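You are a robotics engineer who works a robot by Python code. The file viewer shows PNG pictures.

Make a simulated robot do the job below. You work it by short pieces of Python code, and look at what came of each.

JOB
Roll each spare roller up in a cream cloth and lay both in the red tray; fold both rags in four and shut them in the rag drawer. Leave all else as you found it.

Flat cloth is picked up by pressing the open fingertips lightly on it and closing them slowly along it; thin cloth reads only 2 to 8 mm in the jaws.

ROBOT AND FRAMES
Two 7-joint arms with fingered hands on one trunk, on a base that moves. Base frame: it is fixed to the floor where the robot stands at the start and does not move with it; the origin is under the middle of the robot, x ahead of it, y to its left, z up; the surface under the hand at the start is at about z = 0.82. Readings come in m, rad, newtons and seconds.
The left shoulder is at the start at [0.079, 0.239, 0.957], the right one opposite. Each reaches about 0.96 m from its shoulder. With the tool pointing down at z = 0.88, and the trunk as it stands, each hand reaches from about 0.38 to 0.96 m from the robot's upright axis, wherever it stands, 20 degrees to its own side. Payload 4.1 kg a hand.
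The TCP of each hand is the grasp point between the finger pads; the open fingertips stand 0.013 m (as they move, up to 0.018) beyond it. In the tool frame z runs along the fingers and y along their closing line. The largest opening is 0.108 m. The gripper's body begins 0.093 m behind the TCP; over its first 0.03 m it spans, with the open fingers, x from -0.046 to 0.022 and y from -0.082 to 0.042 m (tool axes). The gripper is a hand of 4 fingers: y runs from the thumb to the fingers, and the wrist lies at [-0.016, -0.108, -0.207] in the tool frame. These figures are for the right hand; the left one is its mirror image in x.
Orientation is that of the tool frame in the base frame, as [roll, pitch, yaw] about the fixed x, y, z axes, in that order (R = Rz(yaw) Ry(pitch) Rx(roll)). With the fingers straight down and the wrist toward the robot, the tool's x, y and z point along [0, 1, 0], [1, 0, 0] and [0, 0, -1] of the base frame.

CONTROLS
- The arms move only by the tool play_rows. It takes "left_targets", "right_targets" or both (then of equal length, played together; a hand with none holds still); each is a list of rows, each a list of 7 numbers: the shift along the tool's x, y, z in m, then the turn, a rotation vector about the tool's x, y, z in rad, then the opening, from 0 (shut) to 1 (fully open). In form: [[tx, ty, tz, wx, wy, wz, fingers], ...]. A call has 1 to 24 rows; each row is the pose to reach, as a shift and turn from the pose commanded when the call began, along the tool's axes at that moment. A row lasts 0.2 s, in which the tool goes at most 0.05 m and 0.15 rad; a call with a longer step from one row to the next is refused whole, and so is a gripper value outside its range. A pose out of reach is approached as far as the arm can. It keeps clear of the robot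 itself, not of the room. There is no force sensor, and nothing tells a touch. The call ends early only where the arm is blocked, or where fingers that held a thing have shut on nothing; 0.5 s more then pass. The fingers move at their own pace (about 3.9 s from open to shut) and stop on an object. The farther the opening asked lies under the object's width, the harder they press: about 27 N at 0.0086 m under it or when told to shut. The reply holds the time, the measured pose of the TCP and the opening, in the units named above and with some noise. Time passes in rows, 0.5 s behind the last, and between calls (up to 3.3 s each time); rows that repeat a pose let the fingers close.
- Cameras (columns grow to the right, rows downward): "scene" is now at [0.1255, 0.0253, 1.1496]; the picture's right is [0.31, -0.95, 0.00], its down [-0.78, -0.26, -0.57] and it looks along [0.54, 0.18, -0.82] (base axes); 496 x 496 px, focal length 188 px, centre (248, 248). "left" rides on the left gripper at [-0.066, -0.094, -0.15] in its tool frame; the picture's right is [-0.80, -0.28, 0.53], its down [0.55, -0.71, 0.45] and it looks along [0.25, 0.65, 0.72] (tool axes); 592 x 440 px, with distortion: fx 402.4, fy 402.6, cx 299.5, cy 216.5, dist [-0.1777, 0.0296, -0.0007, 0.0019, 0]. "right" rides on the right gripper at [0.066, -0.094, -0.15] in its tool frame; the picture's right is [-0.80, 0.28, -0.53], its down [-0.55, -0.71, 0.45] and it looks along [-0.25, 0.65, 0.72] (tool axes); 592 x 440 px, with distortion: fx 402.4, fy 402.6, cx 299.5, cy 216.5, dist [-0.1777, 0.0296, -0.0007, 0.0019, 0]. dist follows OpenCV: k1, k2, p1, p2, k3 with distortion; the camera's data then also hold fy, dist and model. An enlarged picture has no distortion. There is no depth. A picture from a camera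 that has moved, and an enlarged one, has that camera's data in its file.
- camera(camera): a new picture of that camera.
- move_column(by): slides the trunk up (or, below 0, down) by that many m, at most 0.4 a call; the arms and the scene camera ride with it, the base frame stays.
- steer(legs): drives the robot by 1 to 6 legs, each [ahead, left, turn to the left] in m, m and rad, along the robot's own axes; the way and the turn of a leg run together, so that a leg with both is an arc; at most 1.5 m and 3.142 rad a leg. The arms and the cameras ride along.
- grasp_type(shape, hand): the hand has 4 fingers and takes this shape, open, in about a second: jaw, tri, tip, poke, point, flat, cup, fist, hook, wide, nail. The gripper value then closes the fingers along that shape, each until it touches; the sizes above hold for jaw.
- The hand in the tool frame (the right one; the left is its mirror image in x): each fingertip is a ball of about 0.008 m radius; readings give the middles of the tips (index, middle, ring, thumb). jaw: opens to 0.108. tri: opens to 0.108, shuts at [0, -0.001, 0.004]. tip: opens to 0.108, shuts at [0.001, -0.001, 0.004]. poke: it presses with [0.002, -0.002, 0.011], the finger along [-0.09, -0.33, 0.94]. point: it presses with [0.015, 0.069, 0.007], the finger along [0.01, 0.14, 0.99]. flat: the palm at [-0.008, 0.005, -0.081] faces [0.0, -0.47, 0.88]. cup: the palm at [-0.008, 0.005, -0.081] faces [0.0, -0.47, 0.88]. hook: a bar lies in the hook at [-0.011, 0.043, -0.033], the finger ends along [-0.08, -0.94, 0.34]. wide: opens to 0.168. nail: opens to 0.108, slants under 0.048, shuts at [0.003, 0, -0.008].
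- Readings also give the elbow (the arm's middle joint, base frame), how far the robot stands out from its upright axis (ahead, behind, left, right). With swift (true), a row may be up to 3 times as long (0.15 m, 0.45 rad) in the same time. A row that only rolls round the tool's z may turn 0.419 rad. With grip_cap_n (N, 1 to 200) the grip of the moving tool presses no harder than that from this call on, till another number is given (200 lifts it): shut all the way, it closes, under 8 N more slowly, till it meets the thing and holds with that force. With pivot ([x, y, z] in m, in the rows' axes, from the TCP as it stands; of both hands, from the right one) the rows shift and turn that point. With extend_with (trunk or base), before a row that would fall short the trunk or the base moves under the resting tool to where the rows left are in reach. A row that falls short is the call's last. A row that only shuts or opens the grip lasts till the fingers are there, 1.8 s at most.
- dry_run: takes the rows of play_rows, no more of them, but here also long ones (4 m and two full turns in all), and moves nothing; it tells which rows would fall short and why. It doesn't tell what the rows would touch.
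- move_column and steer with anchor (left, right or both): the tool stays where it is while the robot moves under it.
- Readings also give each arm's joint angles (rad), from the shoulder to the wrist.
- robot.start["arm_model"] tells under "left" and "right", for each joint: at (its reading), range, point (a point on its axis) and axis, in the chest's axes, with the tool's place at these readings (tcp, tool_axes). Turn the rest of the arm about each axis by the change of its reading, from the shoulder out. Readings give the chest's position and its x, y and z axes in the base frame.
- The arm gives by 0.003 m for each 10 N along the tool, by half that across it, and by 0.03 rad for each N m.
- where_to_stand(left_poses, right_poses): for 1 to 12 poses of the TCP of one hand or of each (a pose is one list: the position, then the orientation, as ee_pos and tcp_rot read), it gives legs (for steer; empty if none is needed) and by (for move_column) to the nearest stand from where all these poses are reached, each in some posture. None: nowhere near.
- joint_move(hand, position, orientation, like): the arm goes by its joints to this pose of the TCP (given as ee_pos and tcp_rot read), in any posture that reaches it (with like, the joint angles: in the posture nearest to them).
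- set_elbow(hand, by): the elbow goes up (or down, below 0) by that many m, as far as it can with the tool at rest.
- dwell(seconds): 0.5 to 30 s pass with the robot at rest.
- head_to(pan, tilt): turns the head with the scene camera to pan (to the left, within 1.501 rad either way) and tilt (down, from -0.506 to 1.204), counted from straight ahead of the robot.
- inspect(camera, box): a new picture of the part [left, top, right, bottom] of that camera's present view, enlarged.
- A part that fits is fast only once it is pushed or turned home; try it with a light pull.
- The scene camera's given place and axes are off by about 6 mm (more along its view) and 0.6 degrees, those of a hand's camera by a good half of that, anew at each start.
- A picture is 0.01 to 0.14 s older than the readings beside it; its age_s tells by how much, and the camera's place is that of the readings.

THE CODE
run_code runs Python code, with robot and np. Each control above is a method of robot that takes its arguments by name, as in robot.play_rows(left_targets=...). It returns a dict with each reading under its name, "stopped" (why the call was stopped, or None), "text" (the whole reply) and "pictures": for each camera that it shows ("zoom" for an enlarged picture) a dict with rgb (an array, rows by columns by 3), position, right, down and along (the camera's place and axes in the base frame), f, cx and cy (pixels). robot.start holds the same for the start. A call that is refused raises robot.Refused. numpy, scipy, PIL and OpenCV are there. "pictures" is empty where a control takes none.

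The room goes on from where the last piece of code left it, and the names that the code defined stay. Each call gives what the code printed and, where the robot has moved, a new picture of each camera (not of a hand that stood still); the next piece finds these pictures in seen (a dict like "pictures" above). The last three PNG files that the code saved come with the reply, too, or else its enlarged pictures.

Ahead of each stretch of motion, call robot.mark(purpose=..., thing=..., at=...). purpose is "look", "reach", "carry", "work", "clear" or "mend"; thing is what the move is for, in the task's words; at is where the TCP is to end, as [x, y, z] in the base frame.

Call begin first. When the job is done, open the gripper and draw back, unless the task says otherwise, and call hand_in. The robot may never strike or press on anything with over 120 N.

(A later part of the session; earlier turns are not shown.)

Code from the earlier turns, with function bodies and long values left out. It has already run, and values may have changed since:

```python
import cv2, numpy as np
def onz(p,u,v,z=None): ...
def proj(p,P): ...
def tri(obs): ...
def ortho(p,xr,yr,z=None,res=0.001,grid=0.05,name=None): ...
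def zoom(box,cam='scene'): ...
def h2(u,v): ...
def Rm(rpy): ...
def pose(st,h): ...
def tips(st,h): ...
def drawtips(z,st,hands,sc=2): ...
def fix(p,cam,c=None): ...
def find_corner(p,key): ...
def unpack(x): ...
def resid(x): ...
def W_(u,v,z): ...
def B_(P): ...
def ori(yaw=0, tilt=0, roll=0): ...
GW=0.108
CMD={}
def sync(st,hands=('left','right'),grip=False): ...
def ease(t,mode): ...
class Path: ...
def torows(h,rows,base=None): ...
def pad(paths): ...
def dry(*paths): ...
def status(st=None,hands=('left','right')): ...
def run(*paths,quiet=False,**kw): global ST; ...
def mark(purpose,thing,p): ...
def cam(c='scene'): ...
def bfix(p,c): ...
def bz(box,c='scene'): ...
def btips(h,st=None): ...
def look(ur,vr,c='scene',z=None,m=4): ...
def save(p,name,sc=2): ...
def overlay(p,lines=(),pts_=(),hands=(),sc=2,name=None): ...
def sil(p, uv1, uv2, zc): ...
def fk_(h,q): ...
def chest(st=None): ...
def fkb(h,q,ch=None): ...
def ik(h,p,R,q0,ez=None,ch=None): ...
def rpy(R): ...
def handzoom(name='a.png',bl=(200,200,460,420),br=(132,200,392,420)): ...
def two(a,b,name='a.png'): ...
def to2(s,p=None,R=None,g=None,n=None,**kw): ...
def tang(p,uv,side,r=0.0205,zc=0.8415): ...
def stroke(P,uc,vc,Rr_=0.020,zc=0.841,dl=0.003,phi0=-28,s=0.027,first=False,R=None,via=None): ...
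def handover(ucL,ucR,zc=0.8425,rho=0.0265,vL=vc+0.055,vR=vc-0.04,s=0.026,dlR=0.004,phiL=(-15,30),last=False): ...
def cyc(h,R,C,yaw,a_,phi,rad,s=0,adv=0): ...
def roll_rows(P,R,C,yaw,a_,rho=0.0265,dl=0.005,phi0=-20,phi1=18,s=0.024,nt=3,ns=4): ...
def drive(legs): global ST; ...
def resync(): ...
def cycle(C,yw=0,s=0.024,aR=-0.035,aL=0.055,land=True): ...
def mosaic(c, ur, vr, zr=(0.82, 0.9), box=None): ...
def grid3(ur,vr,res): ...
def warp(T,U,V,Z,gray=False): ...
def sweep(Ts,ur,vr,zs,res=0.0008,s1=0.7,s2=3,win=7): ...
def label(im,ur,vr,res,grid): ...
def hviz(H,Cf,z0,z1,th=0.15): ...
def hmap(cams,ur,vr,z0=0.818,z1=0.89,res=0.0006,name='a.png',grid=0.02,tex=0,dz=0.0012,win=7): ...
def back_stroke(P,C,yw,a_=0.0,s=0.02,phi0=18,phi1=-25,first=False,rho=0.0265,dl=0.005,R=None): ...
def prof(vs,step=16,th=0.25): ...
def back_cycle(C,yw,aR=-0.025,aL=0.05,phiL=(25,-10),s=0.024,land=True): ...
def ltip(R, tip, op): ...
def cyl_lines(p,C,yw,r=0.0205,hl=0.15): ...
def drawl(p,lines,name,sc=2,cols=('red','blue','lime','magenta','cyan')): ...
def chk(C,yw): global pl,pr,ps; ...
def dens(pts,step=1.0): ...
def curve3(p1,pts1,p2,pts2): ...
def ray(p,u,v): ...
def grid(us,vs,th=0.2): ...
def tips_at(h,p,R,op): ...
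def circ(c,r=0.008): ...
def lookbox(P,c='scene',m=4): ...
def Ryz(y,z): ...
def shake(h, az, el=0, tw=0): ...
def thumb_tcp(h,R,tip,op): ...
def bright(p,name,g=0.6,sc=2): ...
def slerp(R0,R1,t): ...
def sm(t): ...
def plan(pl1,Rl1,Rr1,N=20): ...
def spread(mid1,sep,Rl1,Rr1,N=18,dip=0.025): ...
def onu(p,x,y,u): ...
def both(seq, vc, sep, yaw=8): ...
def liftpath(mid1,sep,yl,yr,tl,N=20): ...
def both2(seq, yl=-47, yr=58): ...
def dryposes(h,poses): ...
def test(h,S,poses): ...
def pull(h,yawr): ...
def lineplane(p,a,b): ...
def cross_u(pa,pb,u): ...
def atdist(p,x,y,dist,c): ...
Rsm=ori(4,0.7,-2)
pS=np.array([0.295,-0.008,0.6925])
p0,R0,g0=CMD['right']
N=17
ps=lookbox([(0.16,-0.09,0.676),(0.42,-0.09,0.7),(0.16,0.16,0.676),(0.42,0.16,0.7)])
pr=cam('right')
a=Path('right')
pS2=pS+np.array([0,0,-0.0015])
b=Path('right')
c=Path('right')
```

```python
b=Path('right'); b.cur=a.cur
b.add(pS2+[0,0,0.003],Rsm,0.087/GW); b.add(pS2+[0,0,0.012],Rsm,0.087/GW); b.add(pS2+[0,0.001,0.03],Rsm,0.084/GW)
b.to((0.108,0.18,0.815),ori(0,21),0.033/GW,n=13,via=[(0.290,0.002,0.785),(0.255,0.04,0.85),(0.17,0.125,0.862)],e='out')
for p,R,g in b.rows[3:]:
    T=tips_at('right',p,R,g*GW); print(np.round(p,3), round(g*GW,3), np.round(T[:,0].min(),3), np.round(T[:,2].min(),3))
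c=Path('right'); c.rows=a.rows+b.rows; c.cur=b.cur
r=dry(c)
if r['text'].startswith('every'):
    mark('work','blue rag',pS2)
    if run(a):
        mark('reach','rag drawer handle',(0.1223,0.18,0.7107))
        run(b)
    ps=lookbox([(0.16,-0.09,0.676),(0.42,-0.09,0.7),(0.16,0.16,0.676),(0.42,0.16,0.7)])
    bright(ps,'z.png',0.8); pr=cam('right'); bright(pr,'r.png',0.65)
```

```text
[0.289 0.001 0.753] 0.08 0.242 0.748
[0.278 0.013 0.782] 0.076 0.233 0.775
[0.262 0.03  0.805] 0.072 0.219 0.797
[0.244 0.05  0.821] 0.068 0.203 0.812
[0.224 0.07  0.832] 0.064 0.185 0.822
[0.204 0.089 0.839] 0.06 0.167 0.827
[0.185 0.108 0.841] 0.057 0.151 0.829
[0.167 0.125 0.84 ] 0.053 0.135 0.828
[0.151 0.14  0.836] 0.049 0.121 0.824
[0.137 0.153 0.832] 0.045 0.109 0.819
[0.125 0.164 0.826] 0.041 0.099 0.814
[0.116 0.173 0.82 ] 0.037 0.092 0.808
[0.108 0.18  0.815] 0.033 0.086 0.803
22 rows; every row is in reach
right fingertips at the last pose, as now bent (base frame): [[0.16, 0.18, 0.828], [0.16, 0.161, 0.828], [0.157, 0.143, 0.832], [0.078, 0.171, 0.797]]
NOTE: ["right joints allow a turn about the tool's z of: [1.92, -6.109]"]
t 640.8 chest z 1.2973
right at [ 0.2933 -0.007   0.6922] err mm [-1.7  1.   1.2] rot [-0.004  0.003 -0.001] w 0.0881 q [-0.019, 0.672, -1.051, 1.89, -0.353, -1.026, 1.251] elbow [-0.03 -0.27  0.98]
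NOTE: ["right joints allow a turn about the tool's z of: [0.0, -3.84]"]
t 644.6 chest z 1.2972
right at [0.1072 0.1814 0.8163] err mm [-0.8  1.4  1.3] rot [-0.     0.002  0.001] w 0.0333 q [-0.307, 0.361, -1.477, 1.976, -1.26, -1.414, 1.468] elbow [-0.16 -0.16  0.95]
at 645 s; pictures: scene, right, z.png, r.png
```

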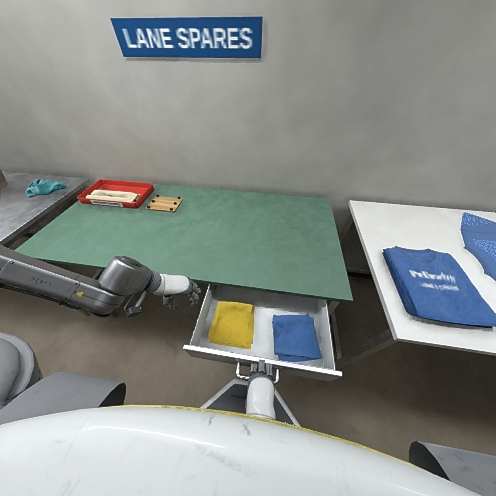

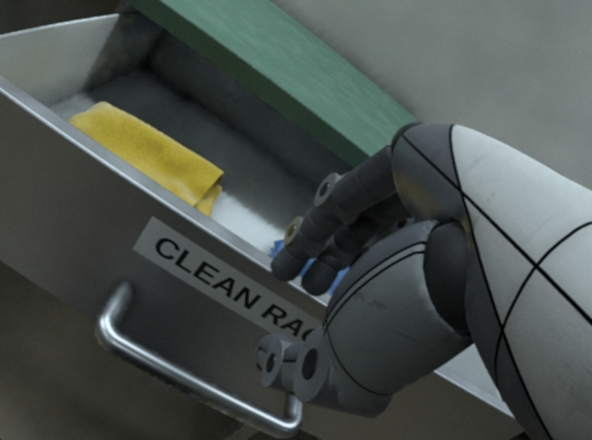

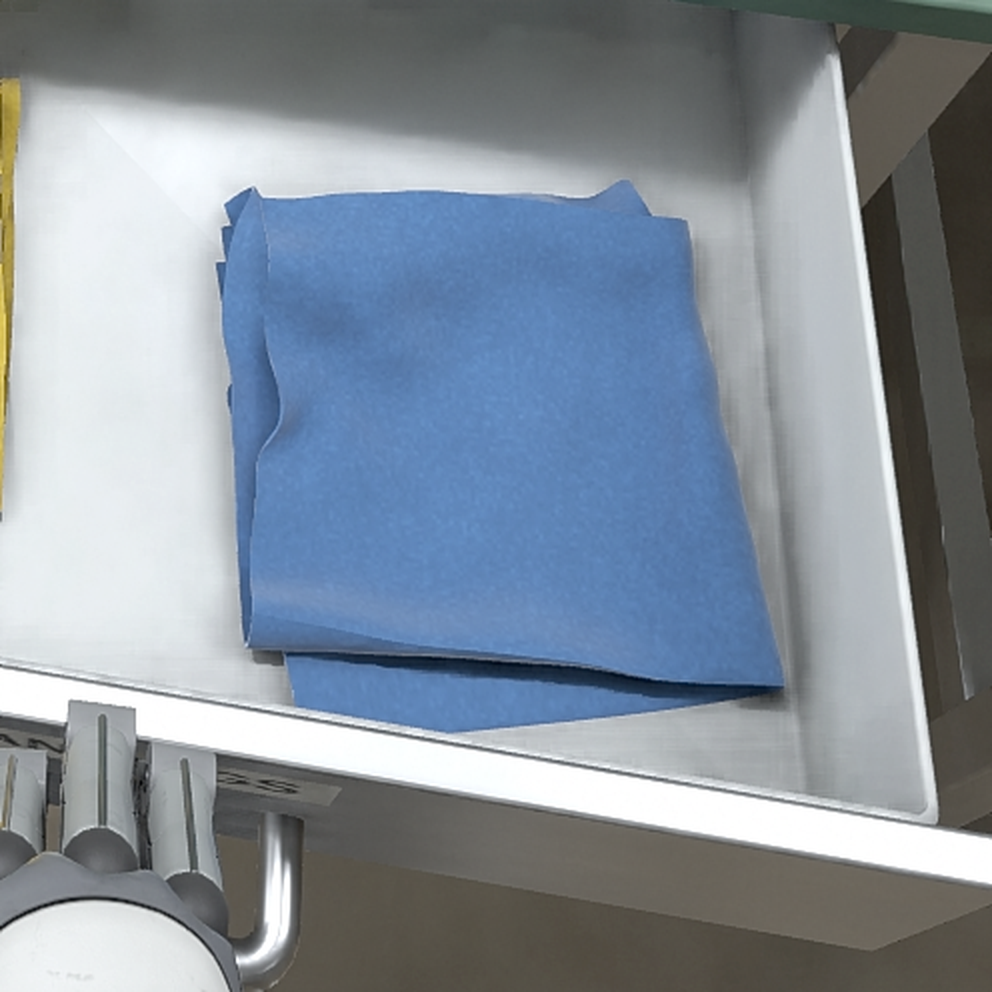

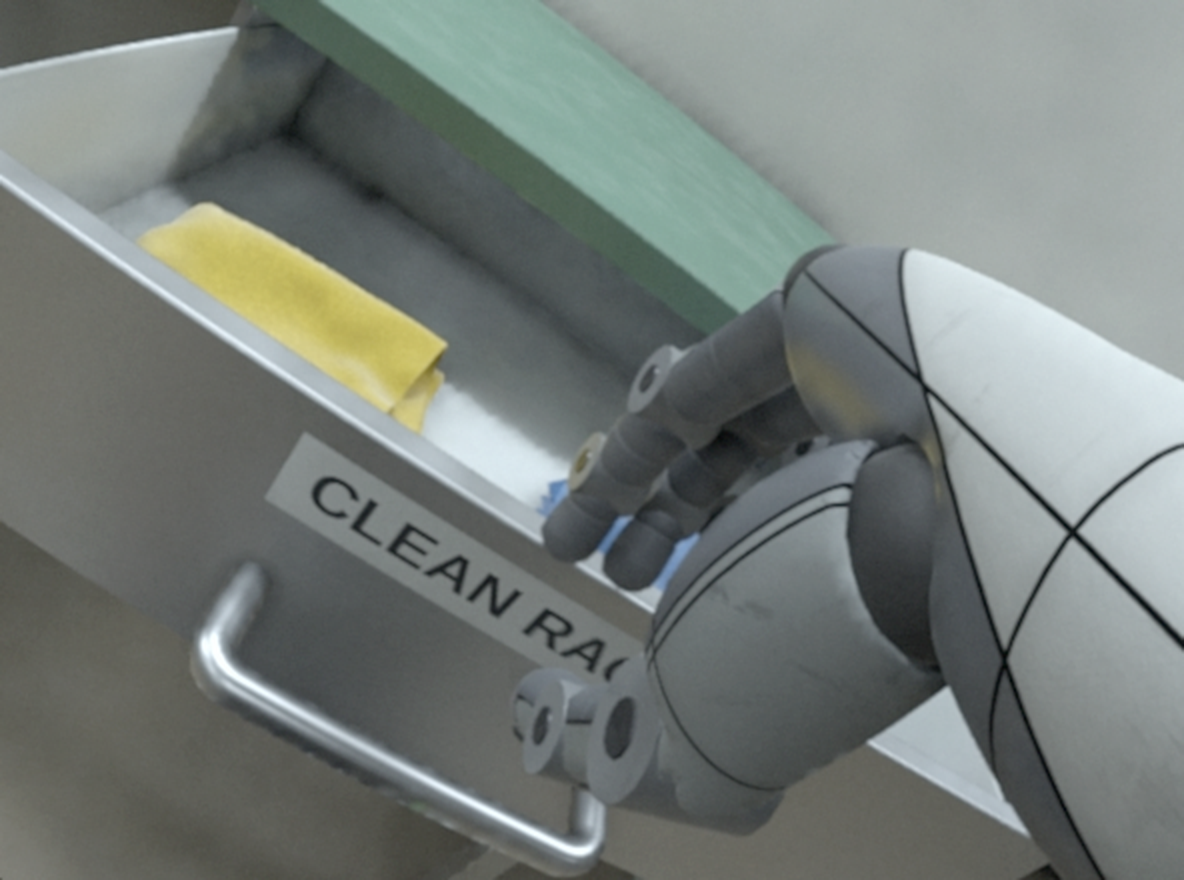

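```python
pa=lookbox([(0.16,-0.09,0.676),(0.43,-0.09,0.7),(0.16,0.44,0.676),(0.43,0.44,0.7)])
ortho(pa,(0.15,0.44),(-0.09,0.44),z=0.686,res=0.0005,name='o.png')
pl=bz((320,0,520,149),'left'); bright(pl,'lz.png',0.75)
ps=lookbox([(0.17,-0.07,0.676),(0.41,-0.07,0.7),(0.17,0.15,0.676),(0.41,0.15,0.7)])
bright(ps,'z.png',0.8)
```

```text
at 645 s; pictures: o.png, lz.png, z.png
```

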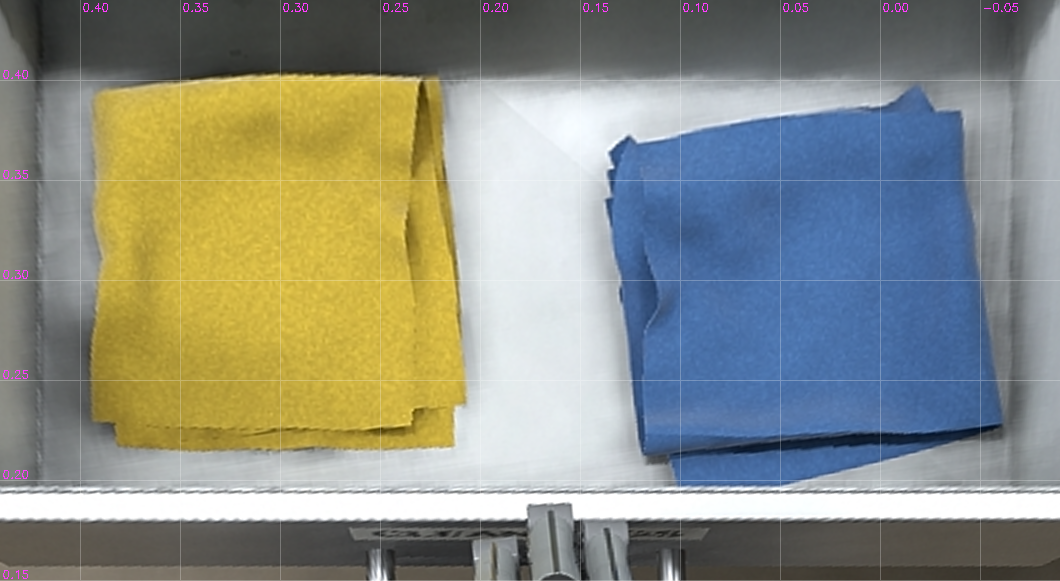

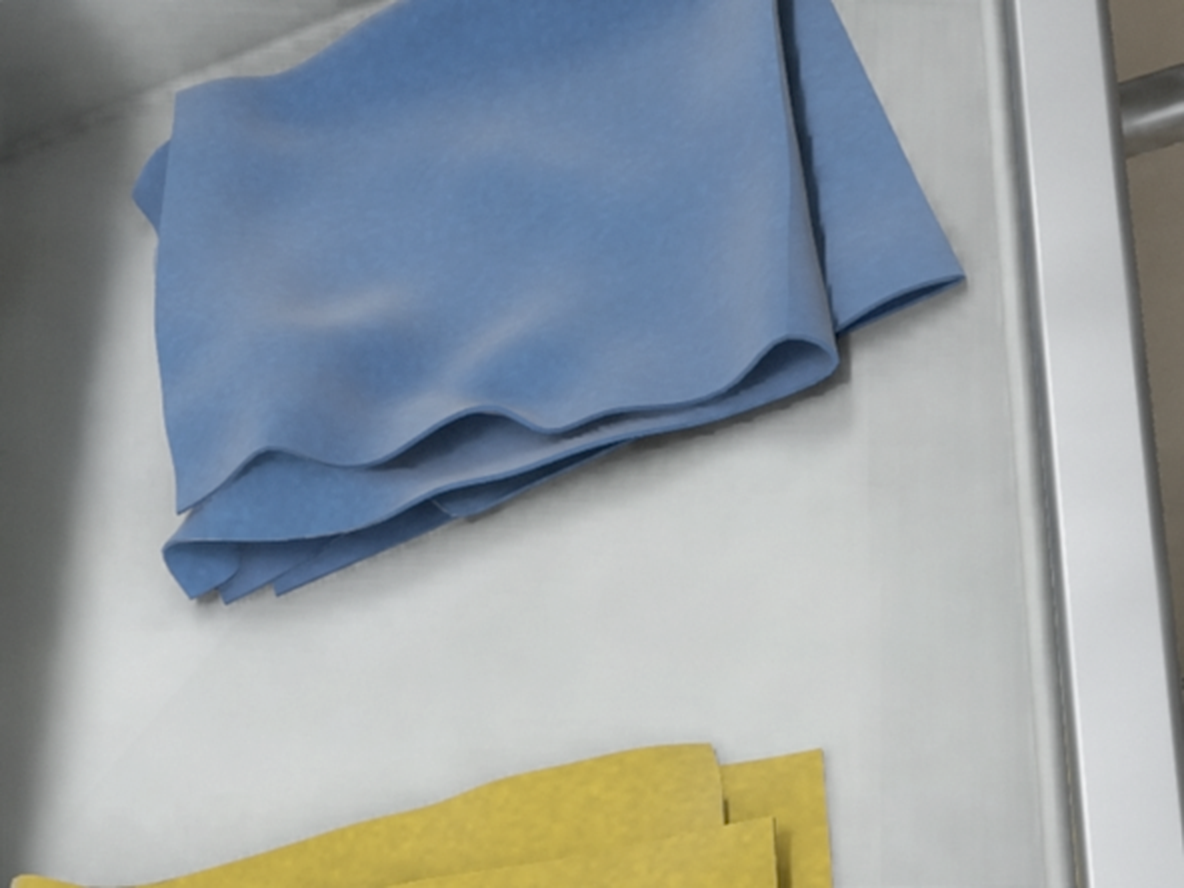

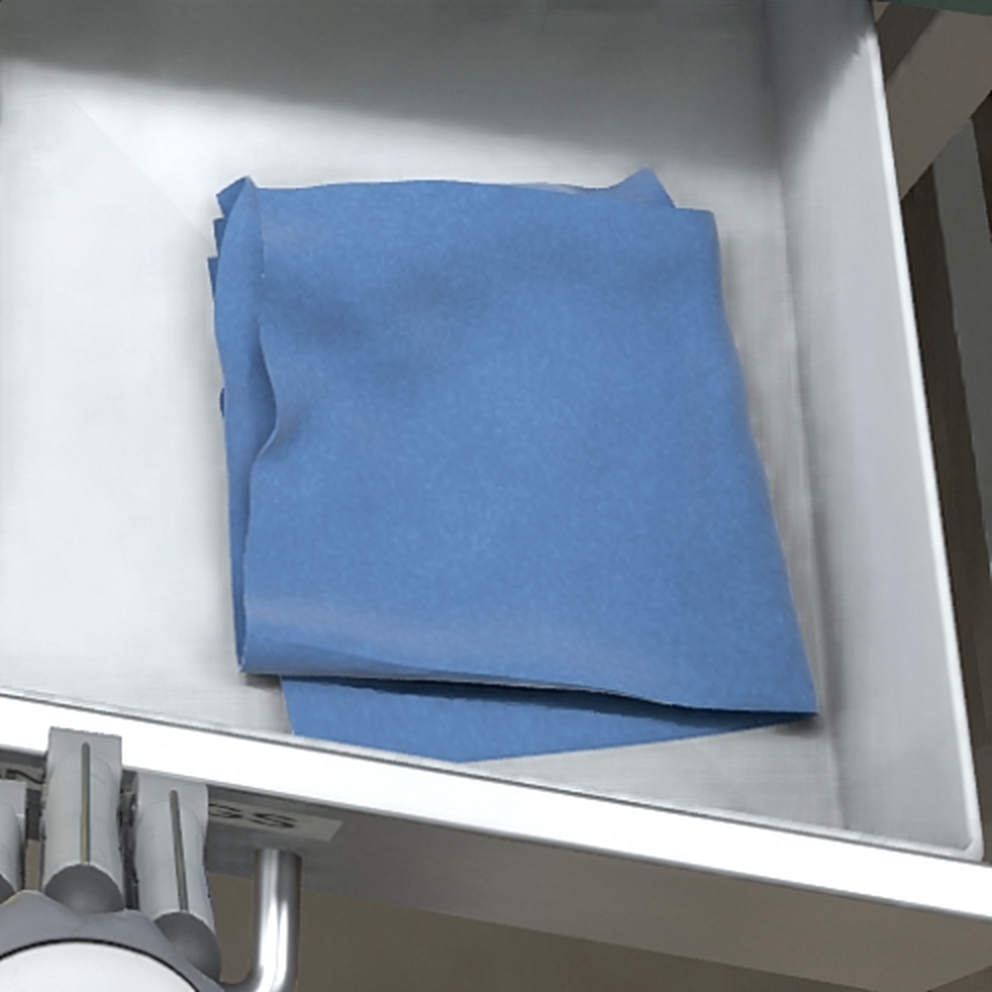

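```python
for nm,A_,B2 in [('ripple',(277,412),(480,410)),('loop',(248,178),(165,548)),('top corner',(264,190),(178,512)),('corner2',(217,195),(192,598)),('corner3',(213,220),(226,603)),('corner4',(208,259),(277,596)),('far right',(712,212),(177,92)),('near left',(243,668),(836,355))]:
    X,e=tri([(ps,*h2(*A_)),(pl,*h2(*B2))]); print(nm,np.round(X,4),np.round(e,4))
pr=cam('right'); plf=cam('left')
drawl(pr,[[(0.1215,0.107,0.714),(0.1215,0.247,0.714)],[(0.1612,-0.07,0.79),(0.1612,0.2,0.79),(0.1612,0.43,0.79)]],'r.png',2)
drawl(plf,[[(0.1215,0.107,0.714),(0.1215,0.247,0.714)],[(0.1612,0.1,0.79),(0.1612,0.2,0.79),(0.1612,0.3,0.79),(0.1612,0.43,0.79)]],'l.png',2)
```

```text
ripple [0.2902 0.111  0.6912] [0.0002 0.0002]
loop [0.3707 0.125  0.6886] [0.0004 0.0004]
top corner [0.3651 0.1196 0.694 ] [0.0005 0.0005]
corner2 [0.3664 0.135  0.6794] [0.0002 0.0002]
corner3 [0.3587 0.1355 0.6751] [0.0002 0.0002]
corner4 [0.3451 0.1363 0.6739] [0.0004 0.0004]
far right [ 0.3819 -0.0385  0.6932] [0.0007 0.0007]
near left [0.2134 0.1173 0.6845] [0. 0.]
at 645 s; pictures: r.png, l.png
```

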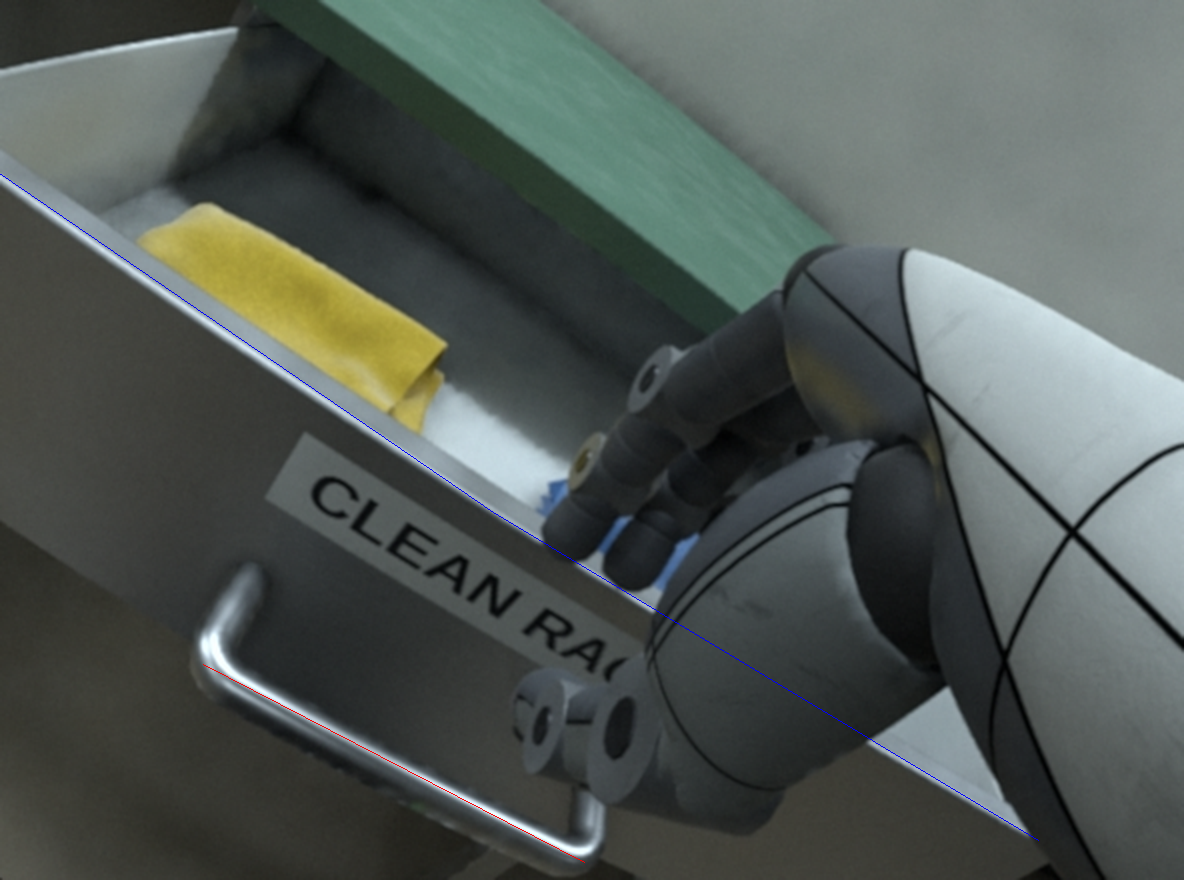

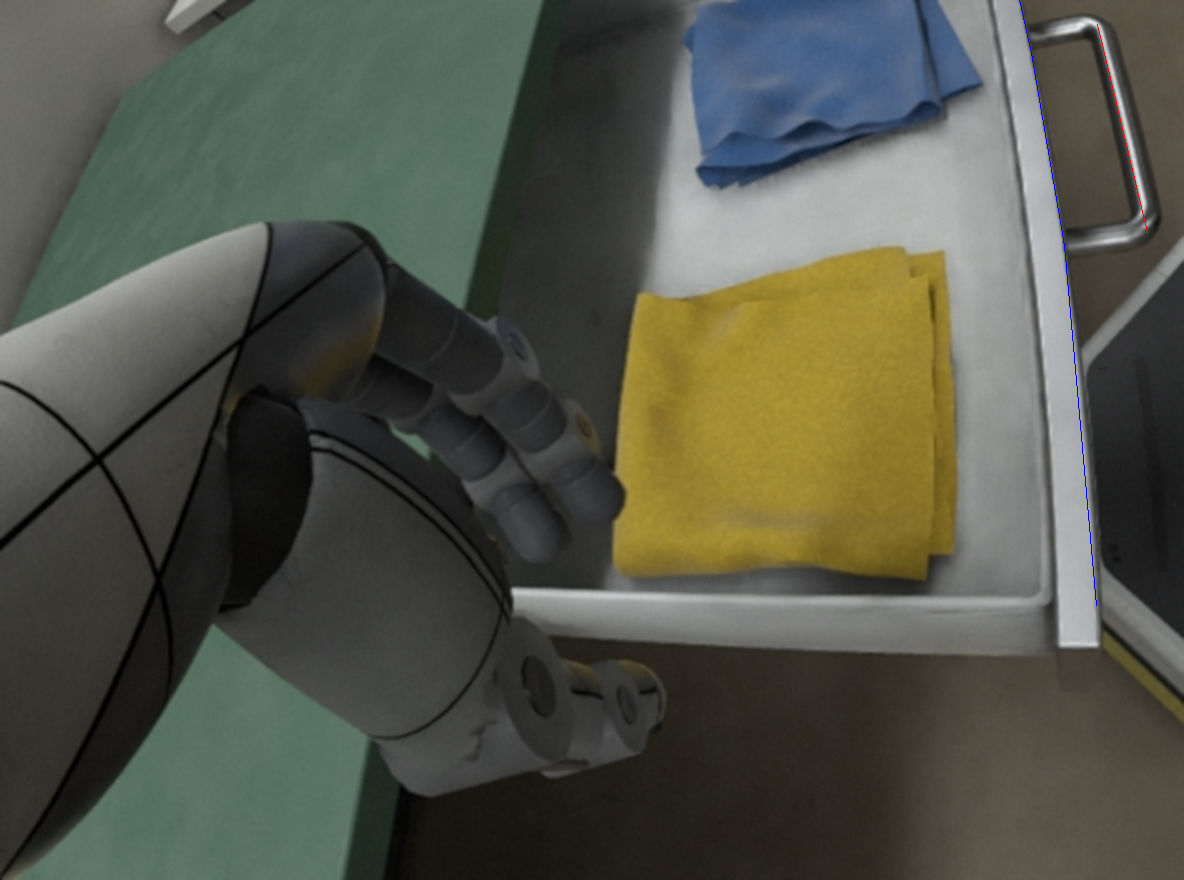

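```python
Rh=ori(0,35)
a=Path('right')
for u,z,t in [(0.1075,0.803,22),(0.105,0.777,27),(0.106,0.752,31),(0.111,0.732,34),(0.118,0.718,35),(0.1233,0.7107,35)]:
    a.add((u,0.18,z),ori(0,t),0.033/GW)
a.add((0.1233,0.18,0.7107),Rh,0.0)
r=dry(a)
if r['text'].startswith('every'):
    mark('reach','rag drawer handle',(0.1233,0.18,0.7107))
    run(a,grip_cap_n=22)
    bright(cam('right'),'r.png',0.7)
    print(btips('right'))
```

```text
7 rows; every row is in reach
right fingertips at the last pose, as now bent (base frame): [[0.154, 0.179, 0.721], [0.155, 0.161, 0.722], [0.153, 0.144, 0.725], [0.117, 0.173, 0.697]]
NOTE: ["right joints allow a turn about the tool's z of: [0.349, -3.84]"]
t 648.3 chest z 1.2967
right at [0.123  0.1809 0.7092] err mm [-0.3  0.9 -1.5] rot [ 0.     0.003 -0.002] w 0.0054 q [-0.192, 0.328, -1.501, 1.464, -1.48, -1.398, 1.986] elbow [-0.11 -0.15  0.93]
[[0.131  0.1873 0.7106]
 [0.1321 0.1719 0.711 ]
 [0.1328 0.1539 0.7159]
 [0.1178 0.1814 0.7011]]
at 648 s; pictures: scene, right, r.png
```

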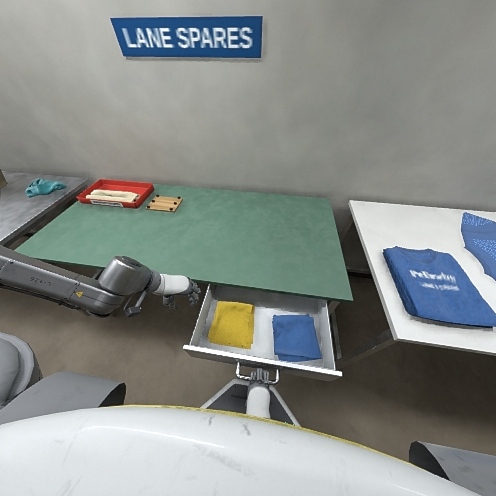

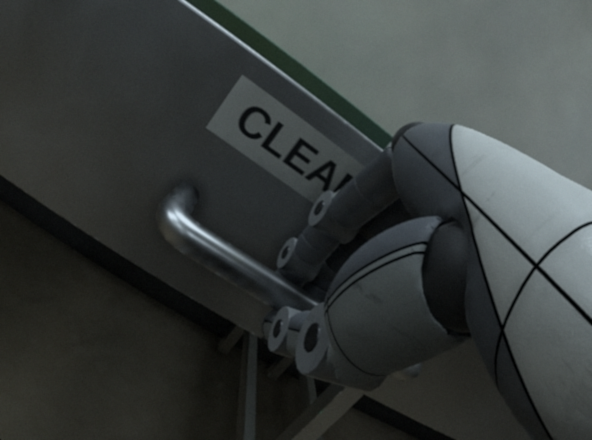

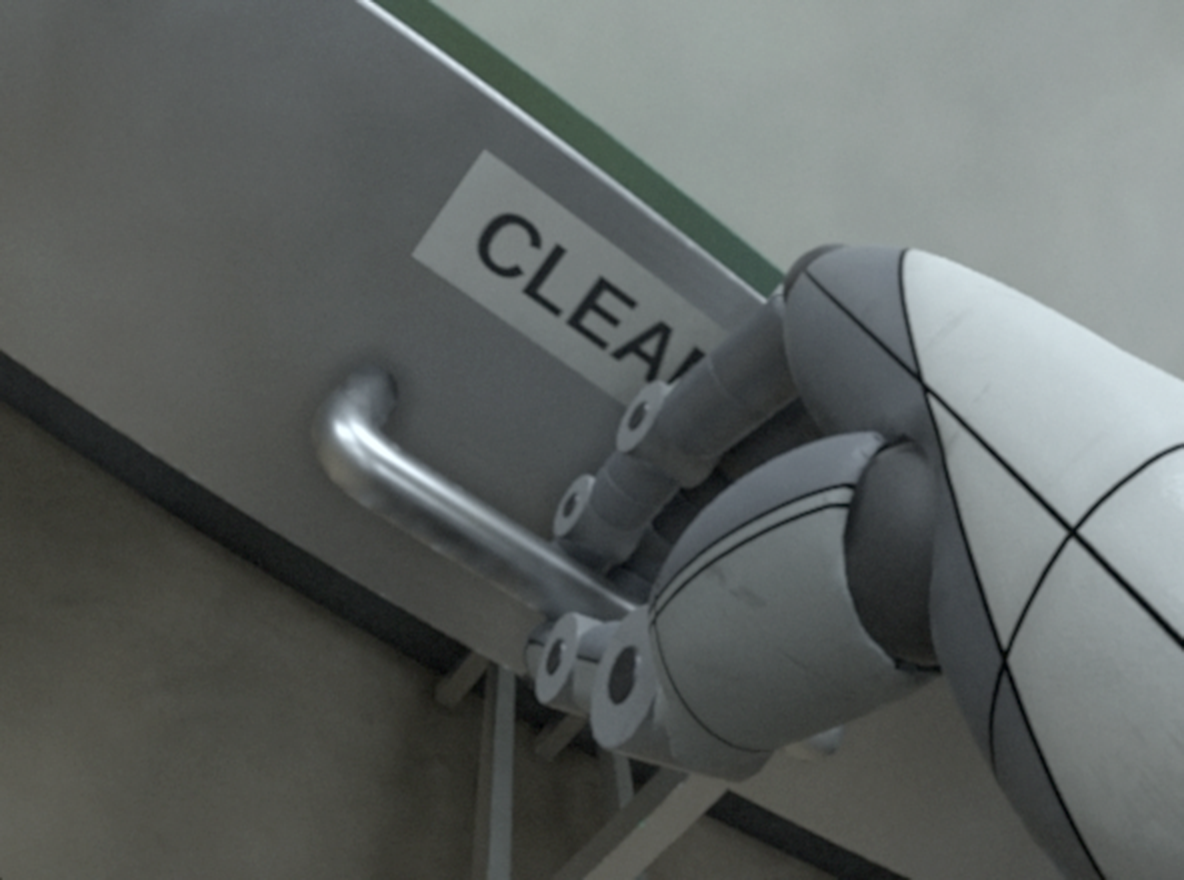

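```python
a=Path('right')
N=18
for i in range(1,N+1):
    s=i/N; k=0.5-0.5*np.cos(np.pi*s)
    a.add((0.1233+(0.3835-0.1233)*k,0.18,0.7107),Rh,0.0)
r=dry(a)
if r['text'].startswith('every'):
    mark('work','rag drawer',(0.3835,0.18,0.7107))
    run(a)
    pr=cam('right'); plf=cam('left')
    LN=[[(0.380,0.107,0.714),(0.380,0.247,0.714)],[(0.4195,v,0.79) for v in (-0.07,0.1,0.2,0.3,0.43)]]
    drawl(pr,LN,'r.png',2); drawl(plf,LN,'l.png',2)
    print(btips('right'))
```

```text
18 rows; every row is in reach
right fingertips at the last pose, as now bent (base frame): [[0.402, 0.163, 0.714], [0.402, 0.147, 0.714], [0.401, 0.129, 0.719], [0.388, 0.158, 0.704]]
NOTE: ["right joints allow a turn about the tool's z of: [1.047, -2.618]"]
t 652.4 chest z 1.2972
right at [0.3824 0.1806 0.7084] err mm [-1.1  0.6 -2.3] rot [ 0.     0.003 -0.004] w 0.0051 q [0.176, 0.26, -1.264, 1.319, -1.154, -1.115, 1.92] elbow [ 0.04 -0.12  0.93]
[[0.3899 0.1886 0.7101]
 [0.3902 0.1706 0.7097]
 [0.391  0.1532 0.7145]
 [0.3758 0.1813 0.7015]]
at 652 s; pictures: scene, right, r.png, l.png
```

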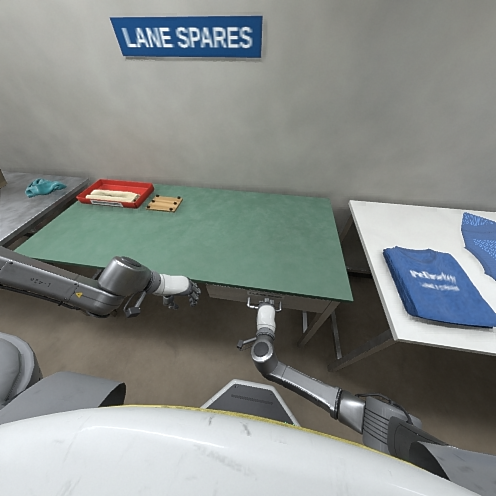

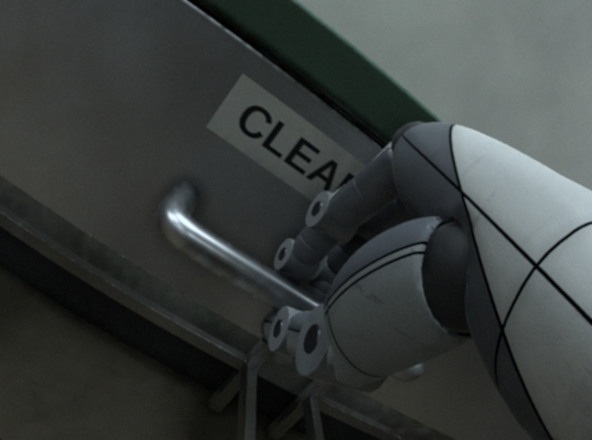

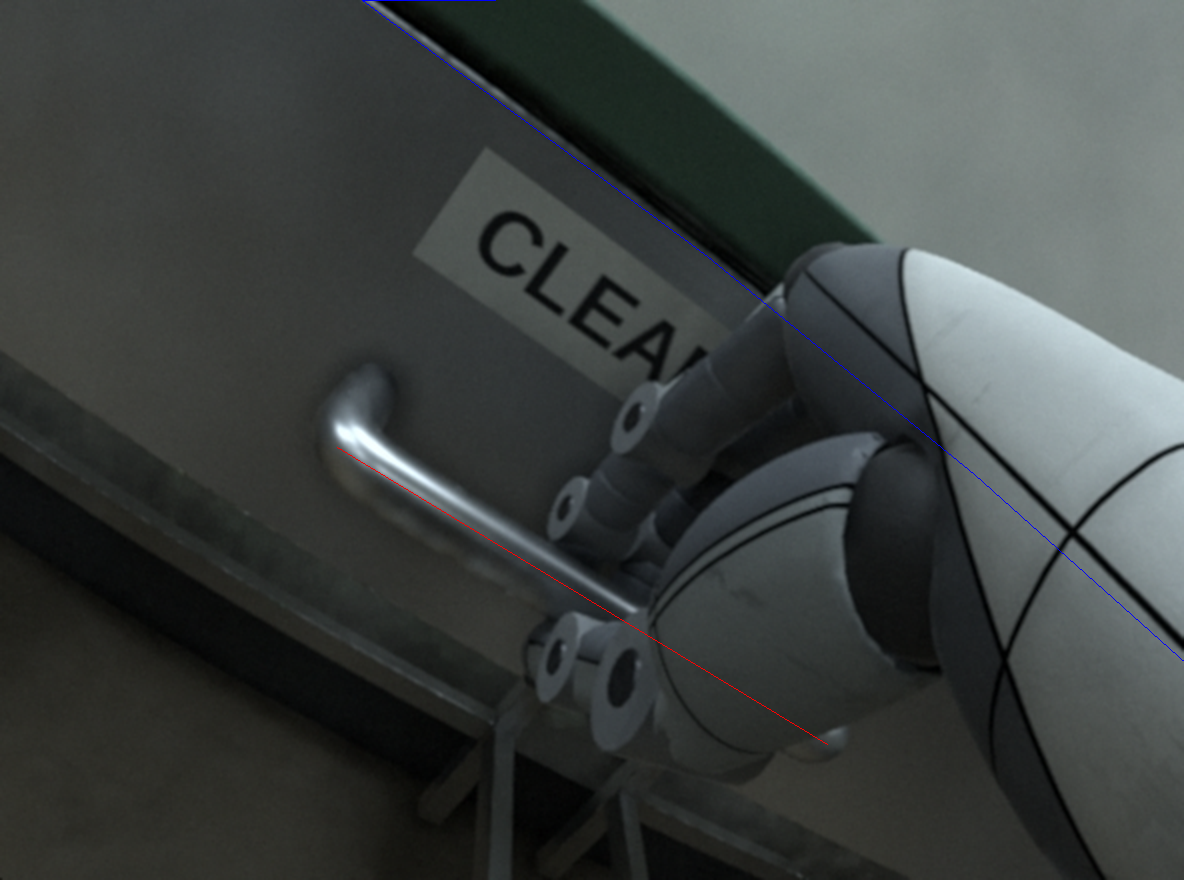

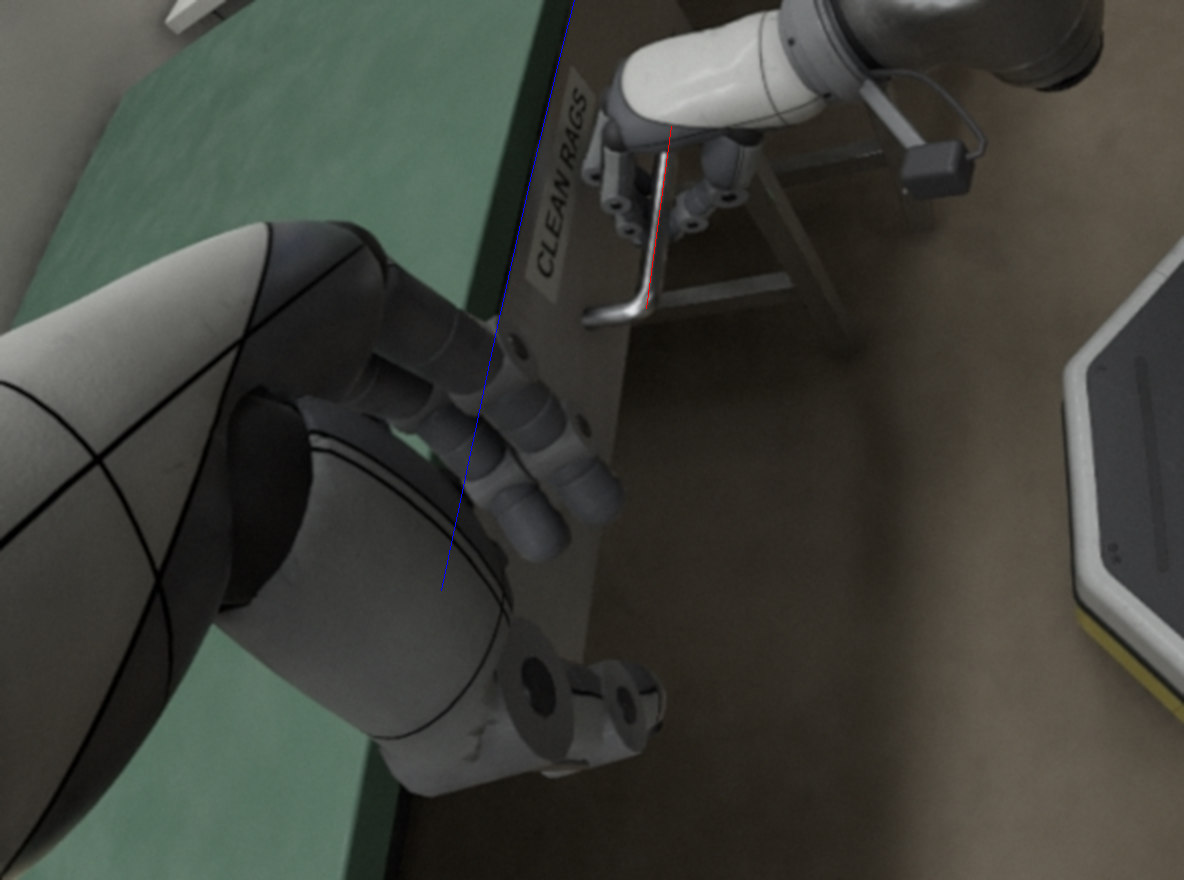

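```python
pH=np.array([0.3825,0.18,0.7107]); tz=Rh[:,2]
a=Path('right'); a.add(pH,Rh,0.033/GW)
b=Path('right'); b.cur=a.cur
for d in (0.006,0.018,0.036): b.add(pH-d*tz,Rh,0.033/GW)
b.to((0.25,0.05,0.90),ori(10,15),1.0,n=13,via=[(0.325,0.18,0.79),(0.27,0.12,0.86)],e='out')
pl0,Rl0,gl0=CMD['left']
l=Path('left'); l.to((0.235,0.47,0.93),Rl0,1.0,n=16)
for p,R,g in b.rows:
    T=tips_at('right',p,R,g*GW); back=p+R@np.array([0,g*GW/2+0.035,-0.035]); print(np.round(p,3), round(g*GW,3), 'tips u',np.round(T[:,0].max(),3),'knuckle',np.round(back,3))
c=Path('right'); c.rows=a.rows+b.rows; c.cur=b.cur
r=dry(c); r2=dry(l)
if r['text'].startswith('every') and r2['text'].startswith('every'):
    mark('clear','rag drawer',(0.25,0.05,0.90))
    if run(a): run(b,l)
    pr=cam('right'); plf=cam('left')
    drawl(pr,LN,'r.png',2); drawl(plf,LN,'l.png',2)
```

```text
[0.379 0.18  0.716] 0.033 tips u 0.402 knuckle [0.401 0.18  0.774]
[0.372 0.18  0.725] 0.033 tips u 0.395 knuckle [0.394 0.18  0.784]
[0.362 0.18  0.74 ] 0.033 tips u 0.385 knuckle [0.384 0.18  0.798]
[0.347 0.177 0.76 ] 0.039 tips u 0.373 knuckle [0.374 0.178 0.819]
[0.333 0.17  0.779] 0.045 tips u 0.362 knuckle [0.364 0.172 0.838]
[0.319 0.161 0.797] 0.05 tips u 0.351 knuckle [0.355 0.163 0.857]
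[0.307 0.149 0.813] 0.056 tips u 0.342 knuckle [0.347 0.153 0.873]
[0.296 0.137 0.829] 0.062 tips u 0.334 knuckle [0.341 0.141 0.888]
[0.286 0.124 0.842] 0.068 tips u 0.327 knuckle [0.335 0.13  0.902]
[0.278 0.111 0.855] 0.073 tips u 0.322 knuckle [0.331 0.118 0.914]
[0.27  0.099 0.866] 0.079 tips u 0.318 knuckle [0.328 0.107 0.925]
[0.264 0.087 0.876] 0.085 tips u 0.315 knuckle [0.325 0.096 0.934]
[0.259 0.076 0.884] 0.091 tips u 0.314 knuckle [0.324 0.086 0.941]
[0.255 0.066 0.89 ] 0.096 tips u 0.313 knuckle [0.324 0.077 0.948]
[0.252 0.057 0.896] 0.102 tips u 0.313 knuckle [0.325 0.069 0.953]
[0.25 0.05 0.9 ] 0.108 tips u 0.314 knuckle [0.326 0.063 0.957]
17 rows; every row is in reach
right fingertips at the last pose, as now bent (base frame): [[0.258, 0.044, 0.9], [0.261, 0.026, 0.9], [0.266, 0.009, 0.904], [0.244, 0.035, 0.897]]
16 rows; every row is in reach
left fingertips at the last pose, as now bent (base frame): [[0.267, 0.428, 0.924], [0.284, 0.438, 0.924], [0.3, 0.446, 0.928], [0.252, 0.479, 0.93]]
NOTE: ["right joints allow a turn about the tool's z of: [1.047, -2.618]"]
t 653.1 chest z 1.2974
right at [0.3823 0.1812 0.7113] err mm [-0.2  1.2  0.6] rot [ 0.001  0.001 -0.005] w 0.0082 q [0.176, 0.26, -1.262, 1.326, -1.154, -1.119, 1.913] elbow [ 0.04 -0.12  0.93]
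NOTE: ["left joints allow a turn about the tool's z of: [0.175, -0.349]", "right joints allow a turn about the tool's z of: [1.396, -3.84]"]
t 656.9 chest z 1.297
right at [0.2485 0.0508 0.9011] err mm [-1.5  0.8  1.1] rot [-0.     0.     0.002] w 0.0959 q [-0.007, 0.754, -1.211, 2.477, -0.592, -1.374, 1.178] elbow [-0.03 -0.3   1.  ]
left at [0.2344 0.4707 0.9306] err mm [-0.6  0.7  0.6] rot [-0.001  0.002 -0.002] w 0.104 q [1.267, 1.63, -2.3, 2.484, 0.023, -0.332, 0.965] elbow [0.09 0.78 1.37]
at 657 s; pictures: scene, right, left, r.png, l.png
```

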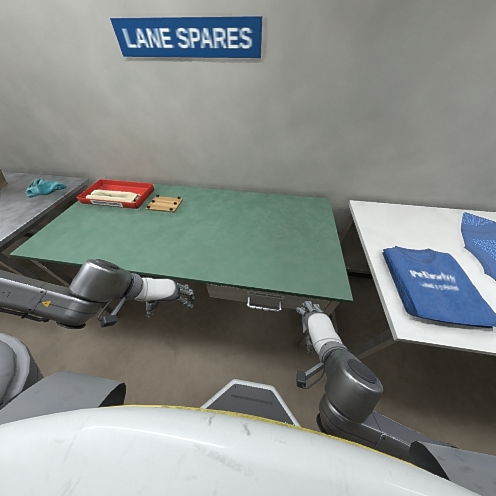

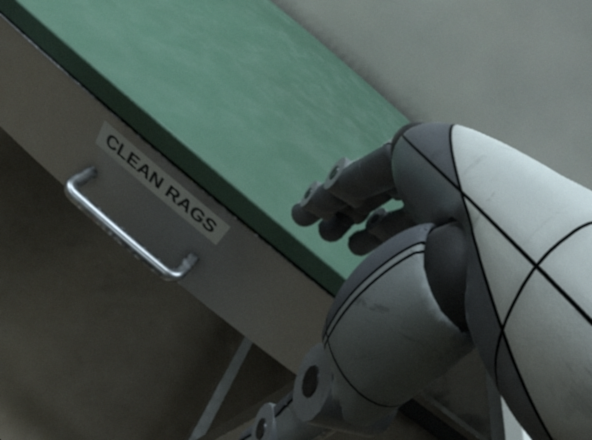

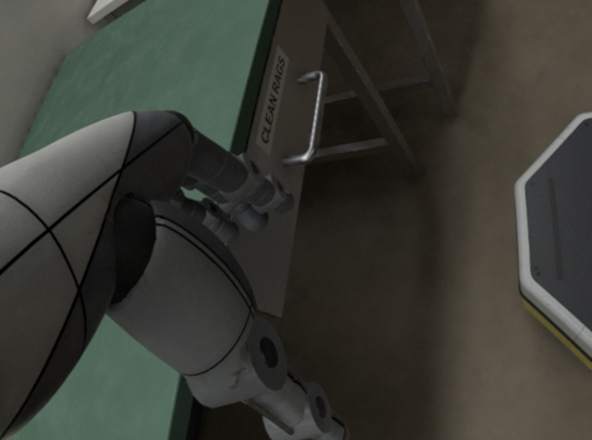

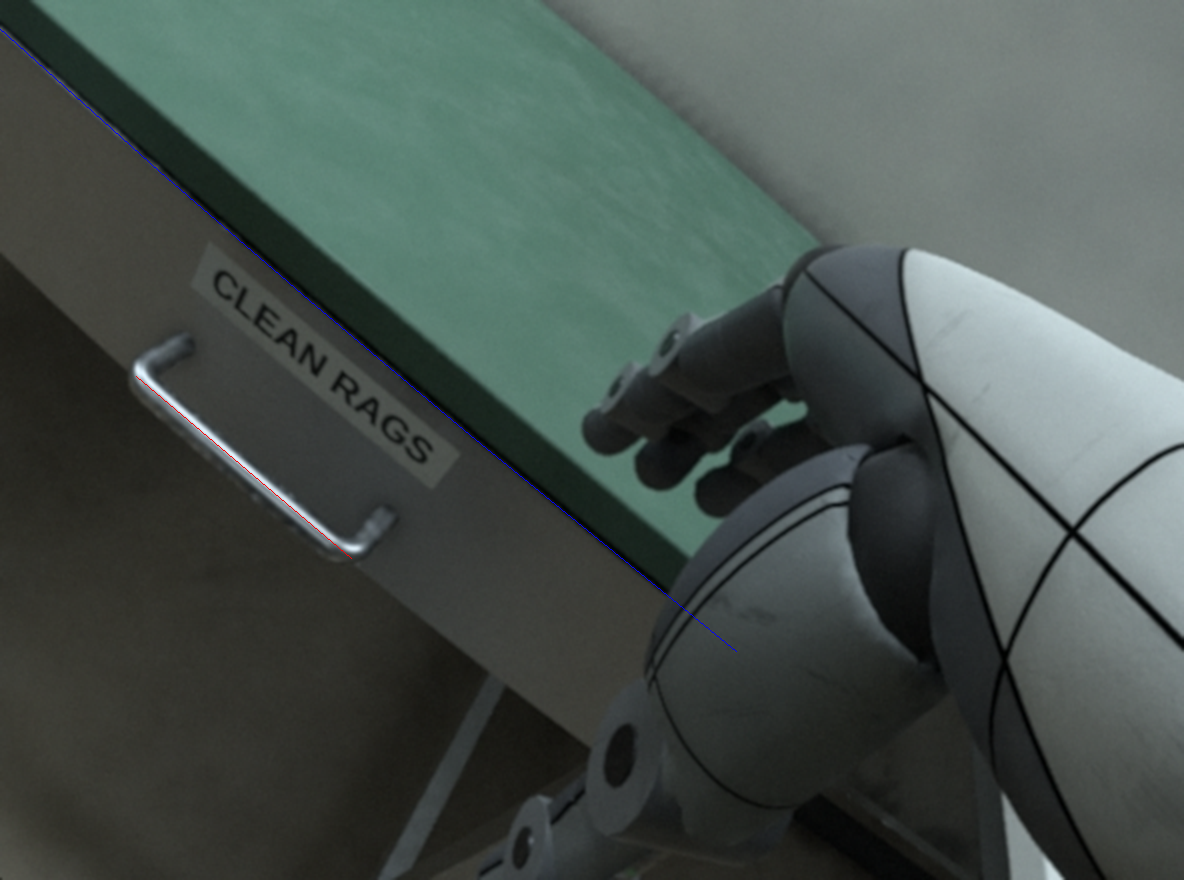

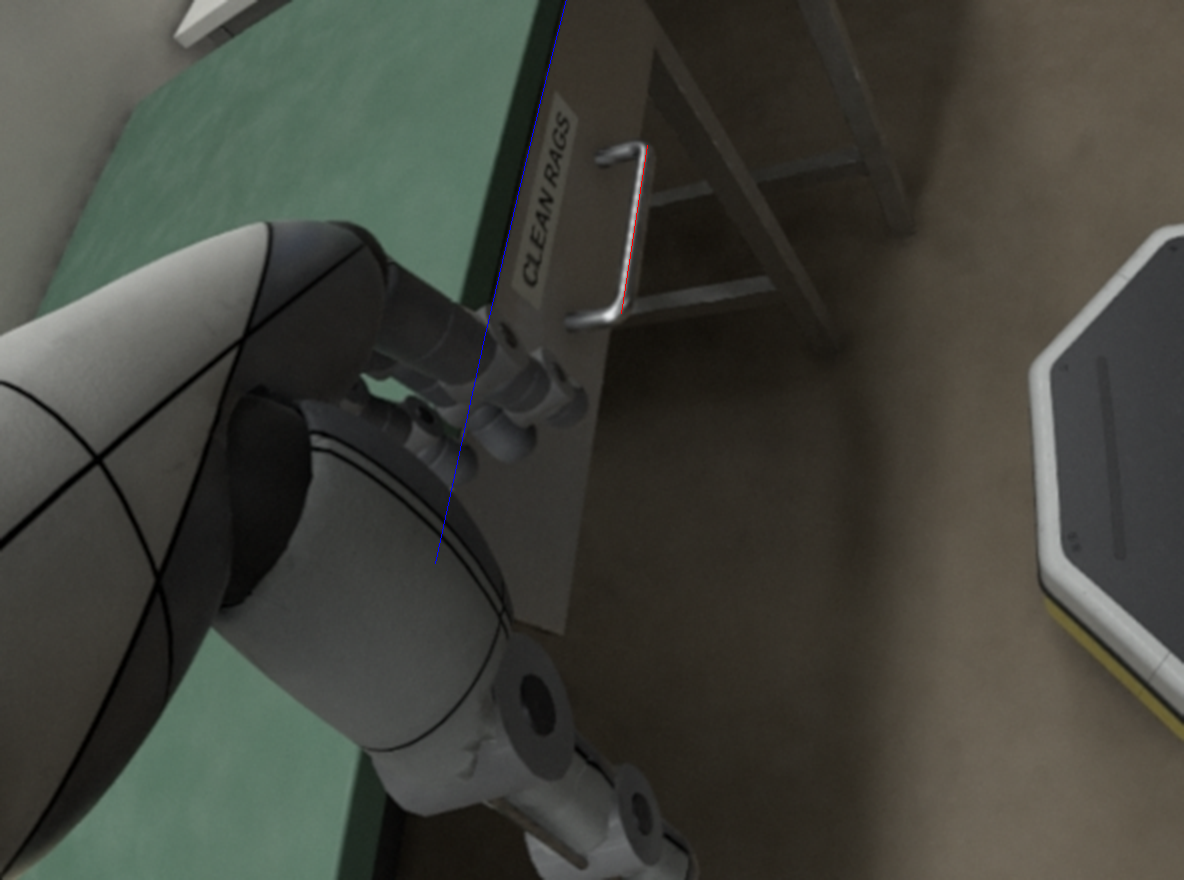

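```python
zr=bz((50,105,290,283),'right'); zl=bz((205,35,385,169),'left')
drawl(zr,LN,'r.png',2); drawl(zl,LN,'l.png',2)
pt=bz((68,150,192,274),'scene'); bright(pt,'t.png',1.0)
```

```text
at 657 s; pictures: r.png, l.png, t.png
```

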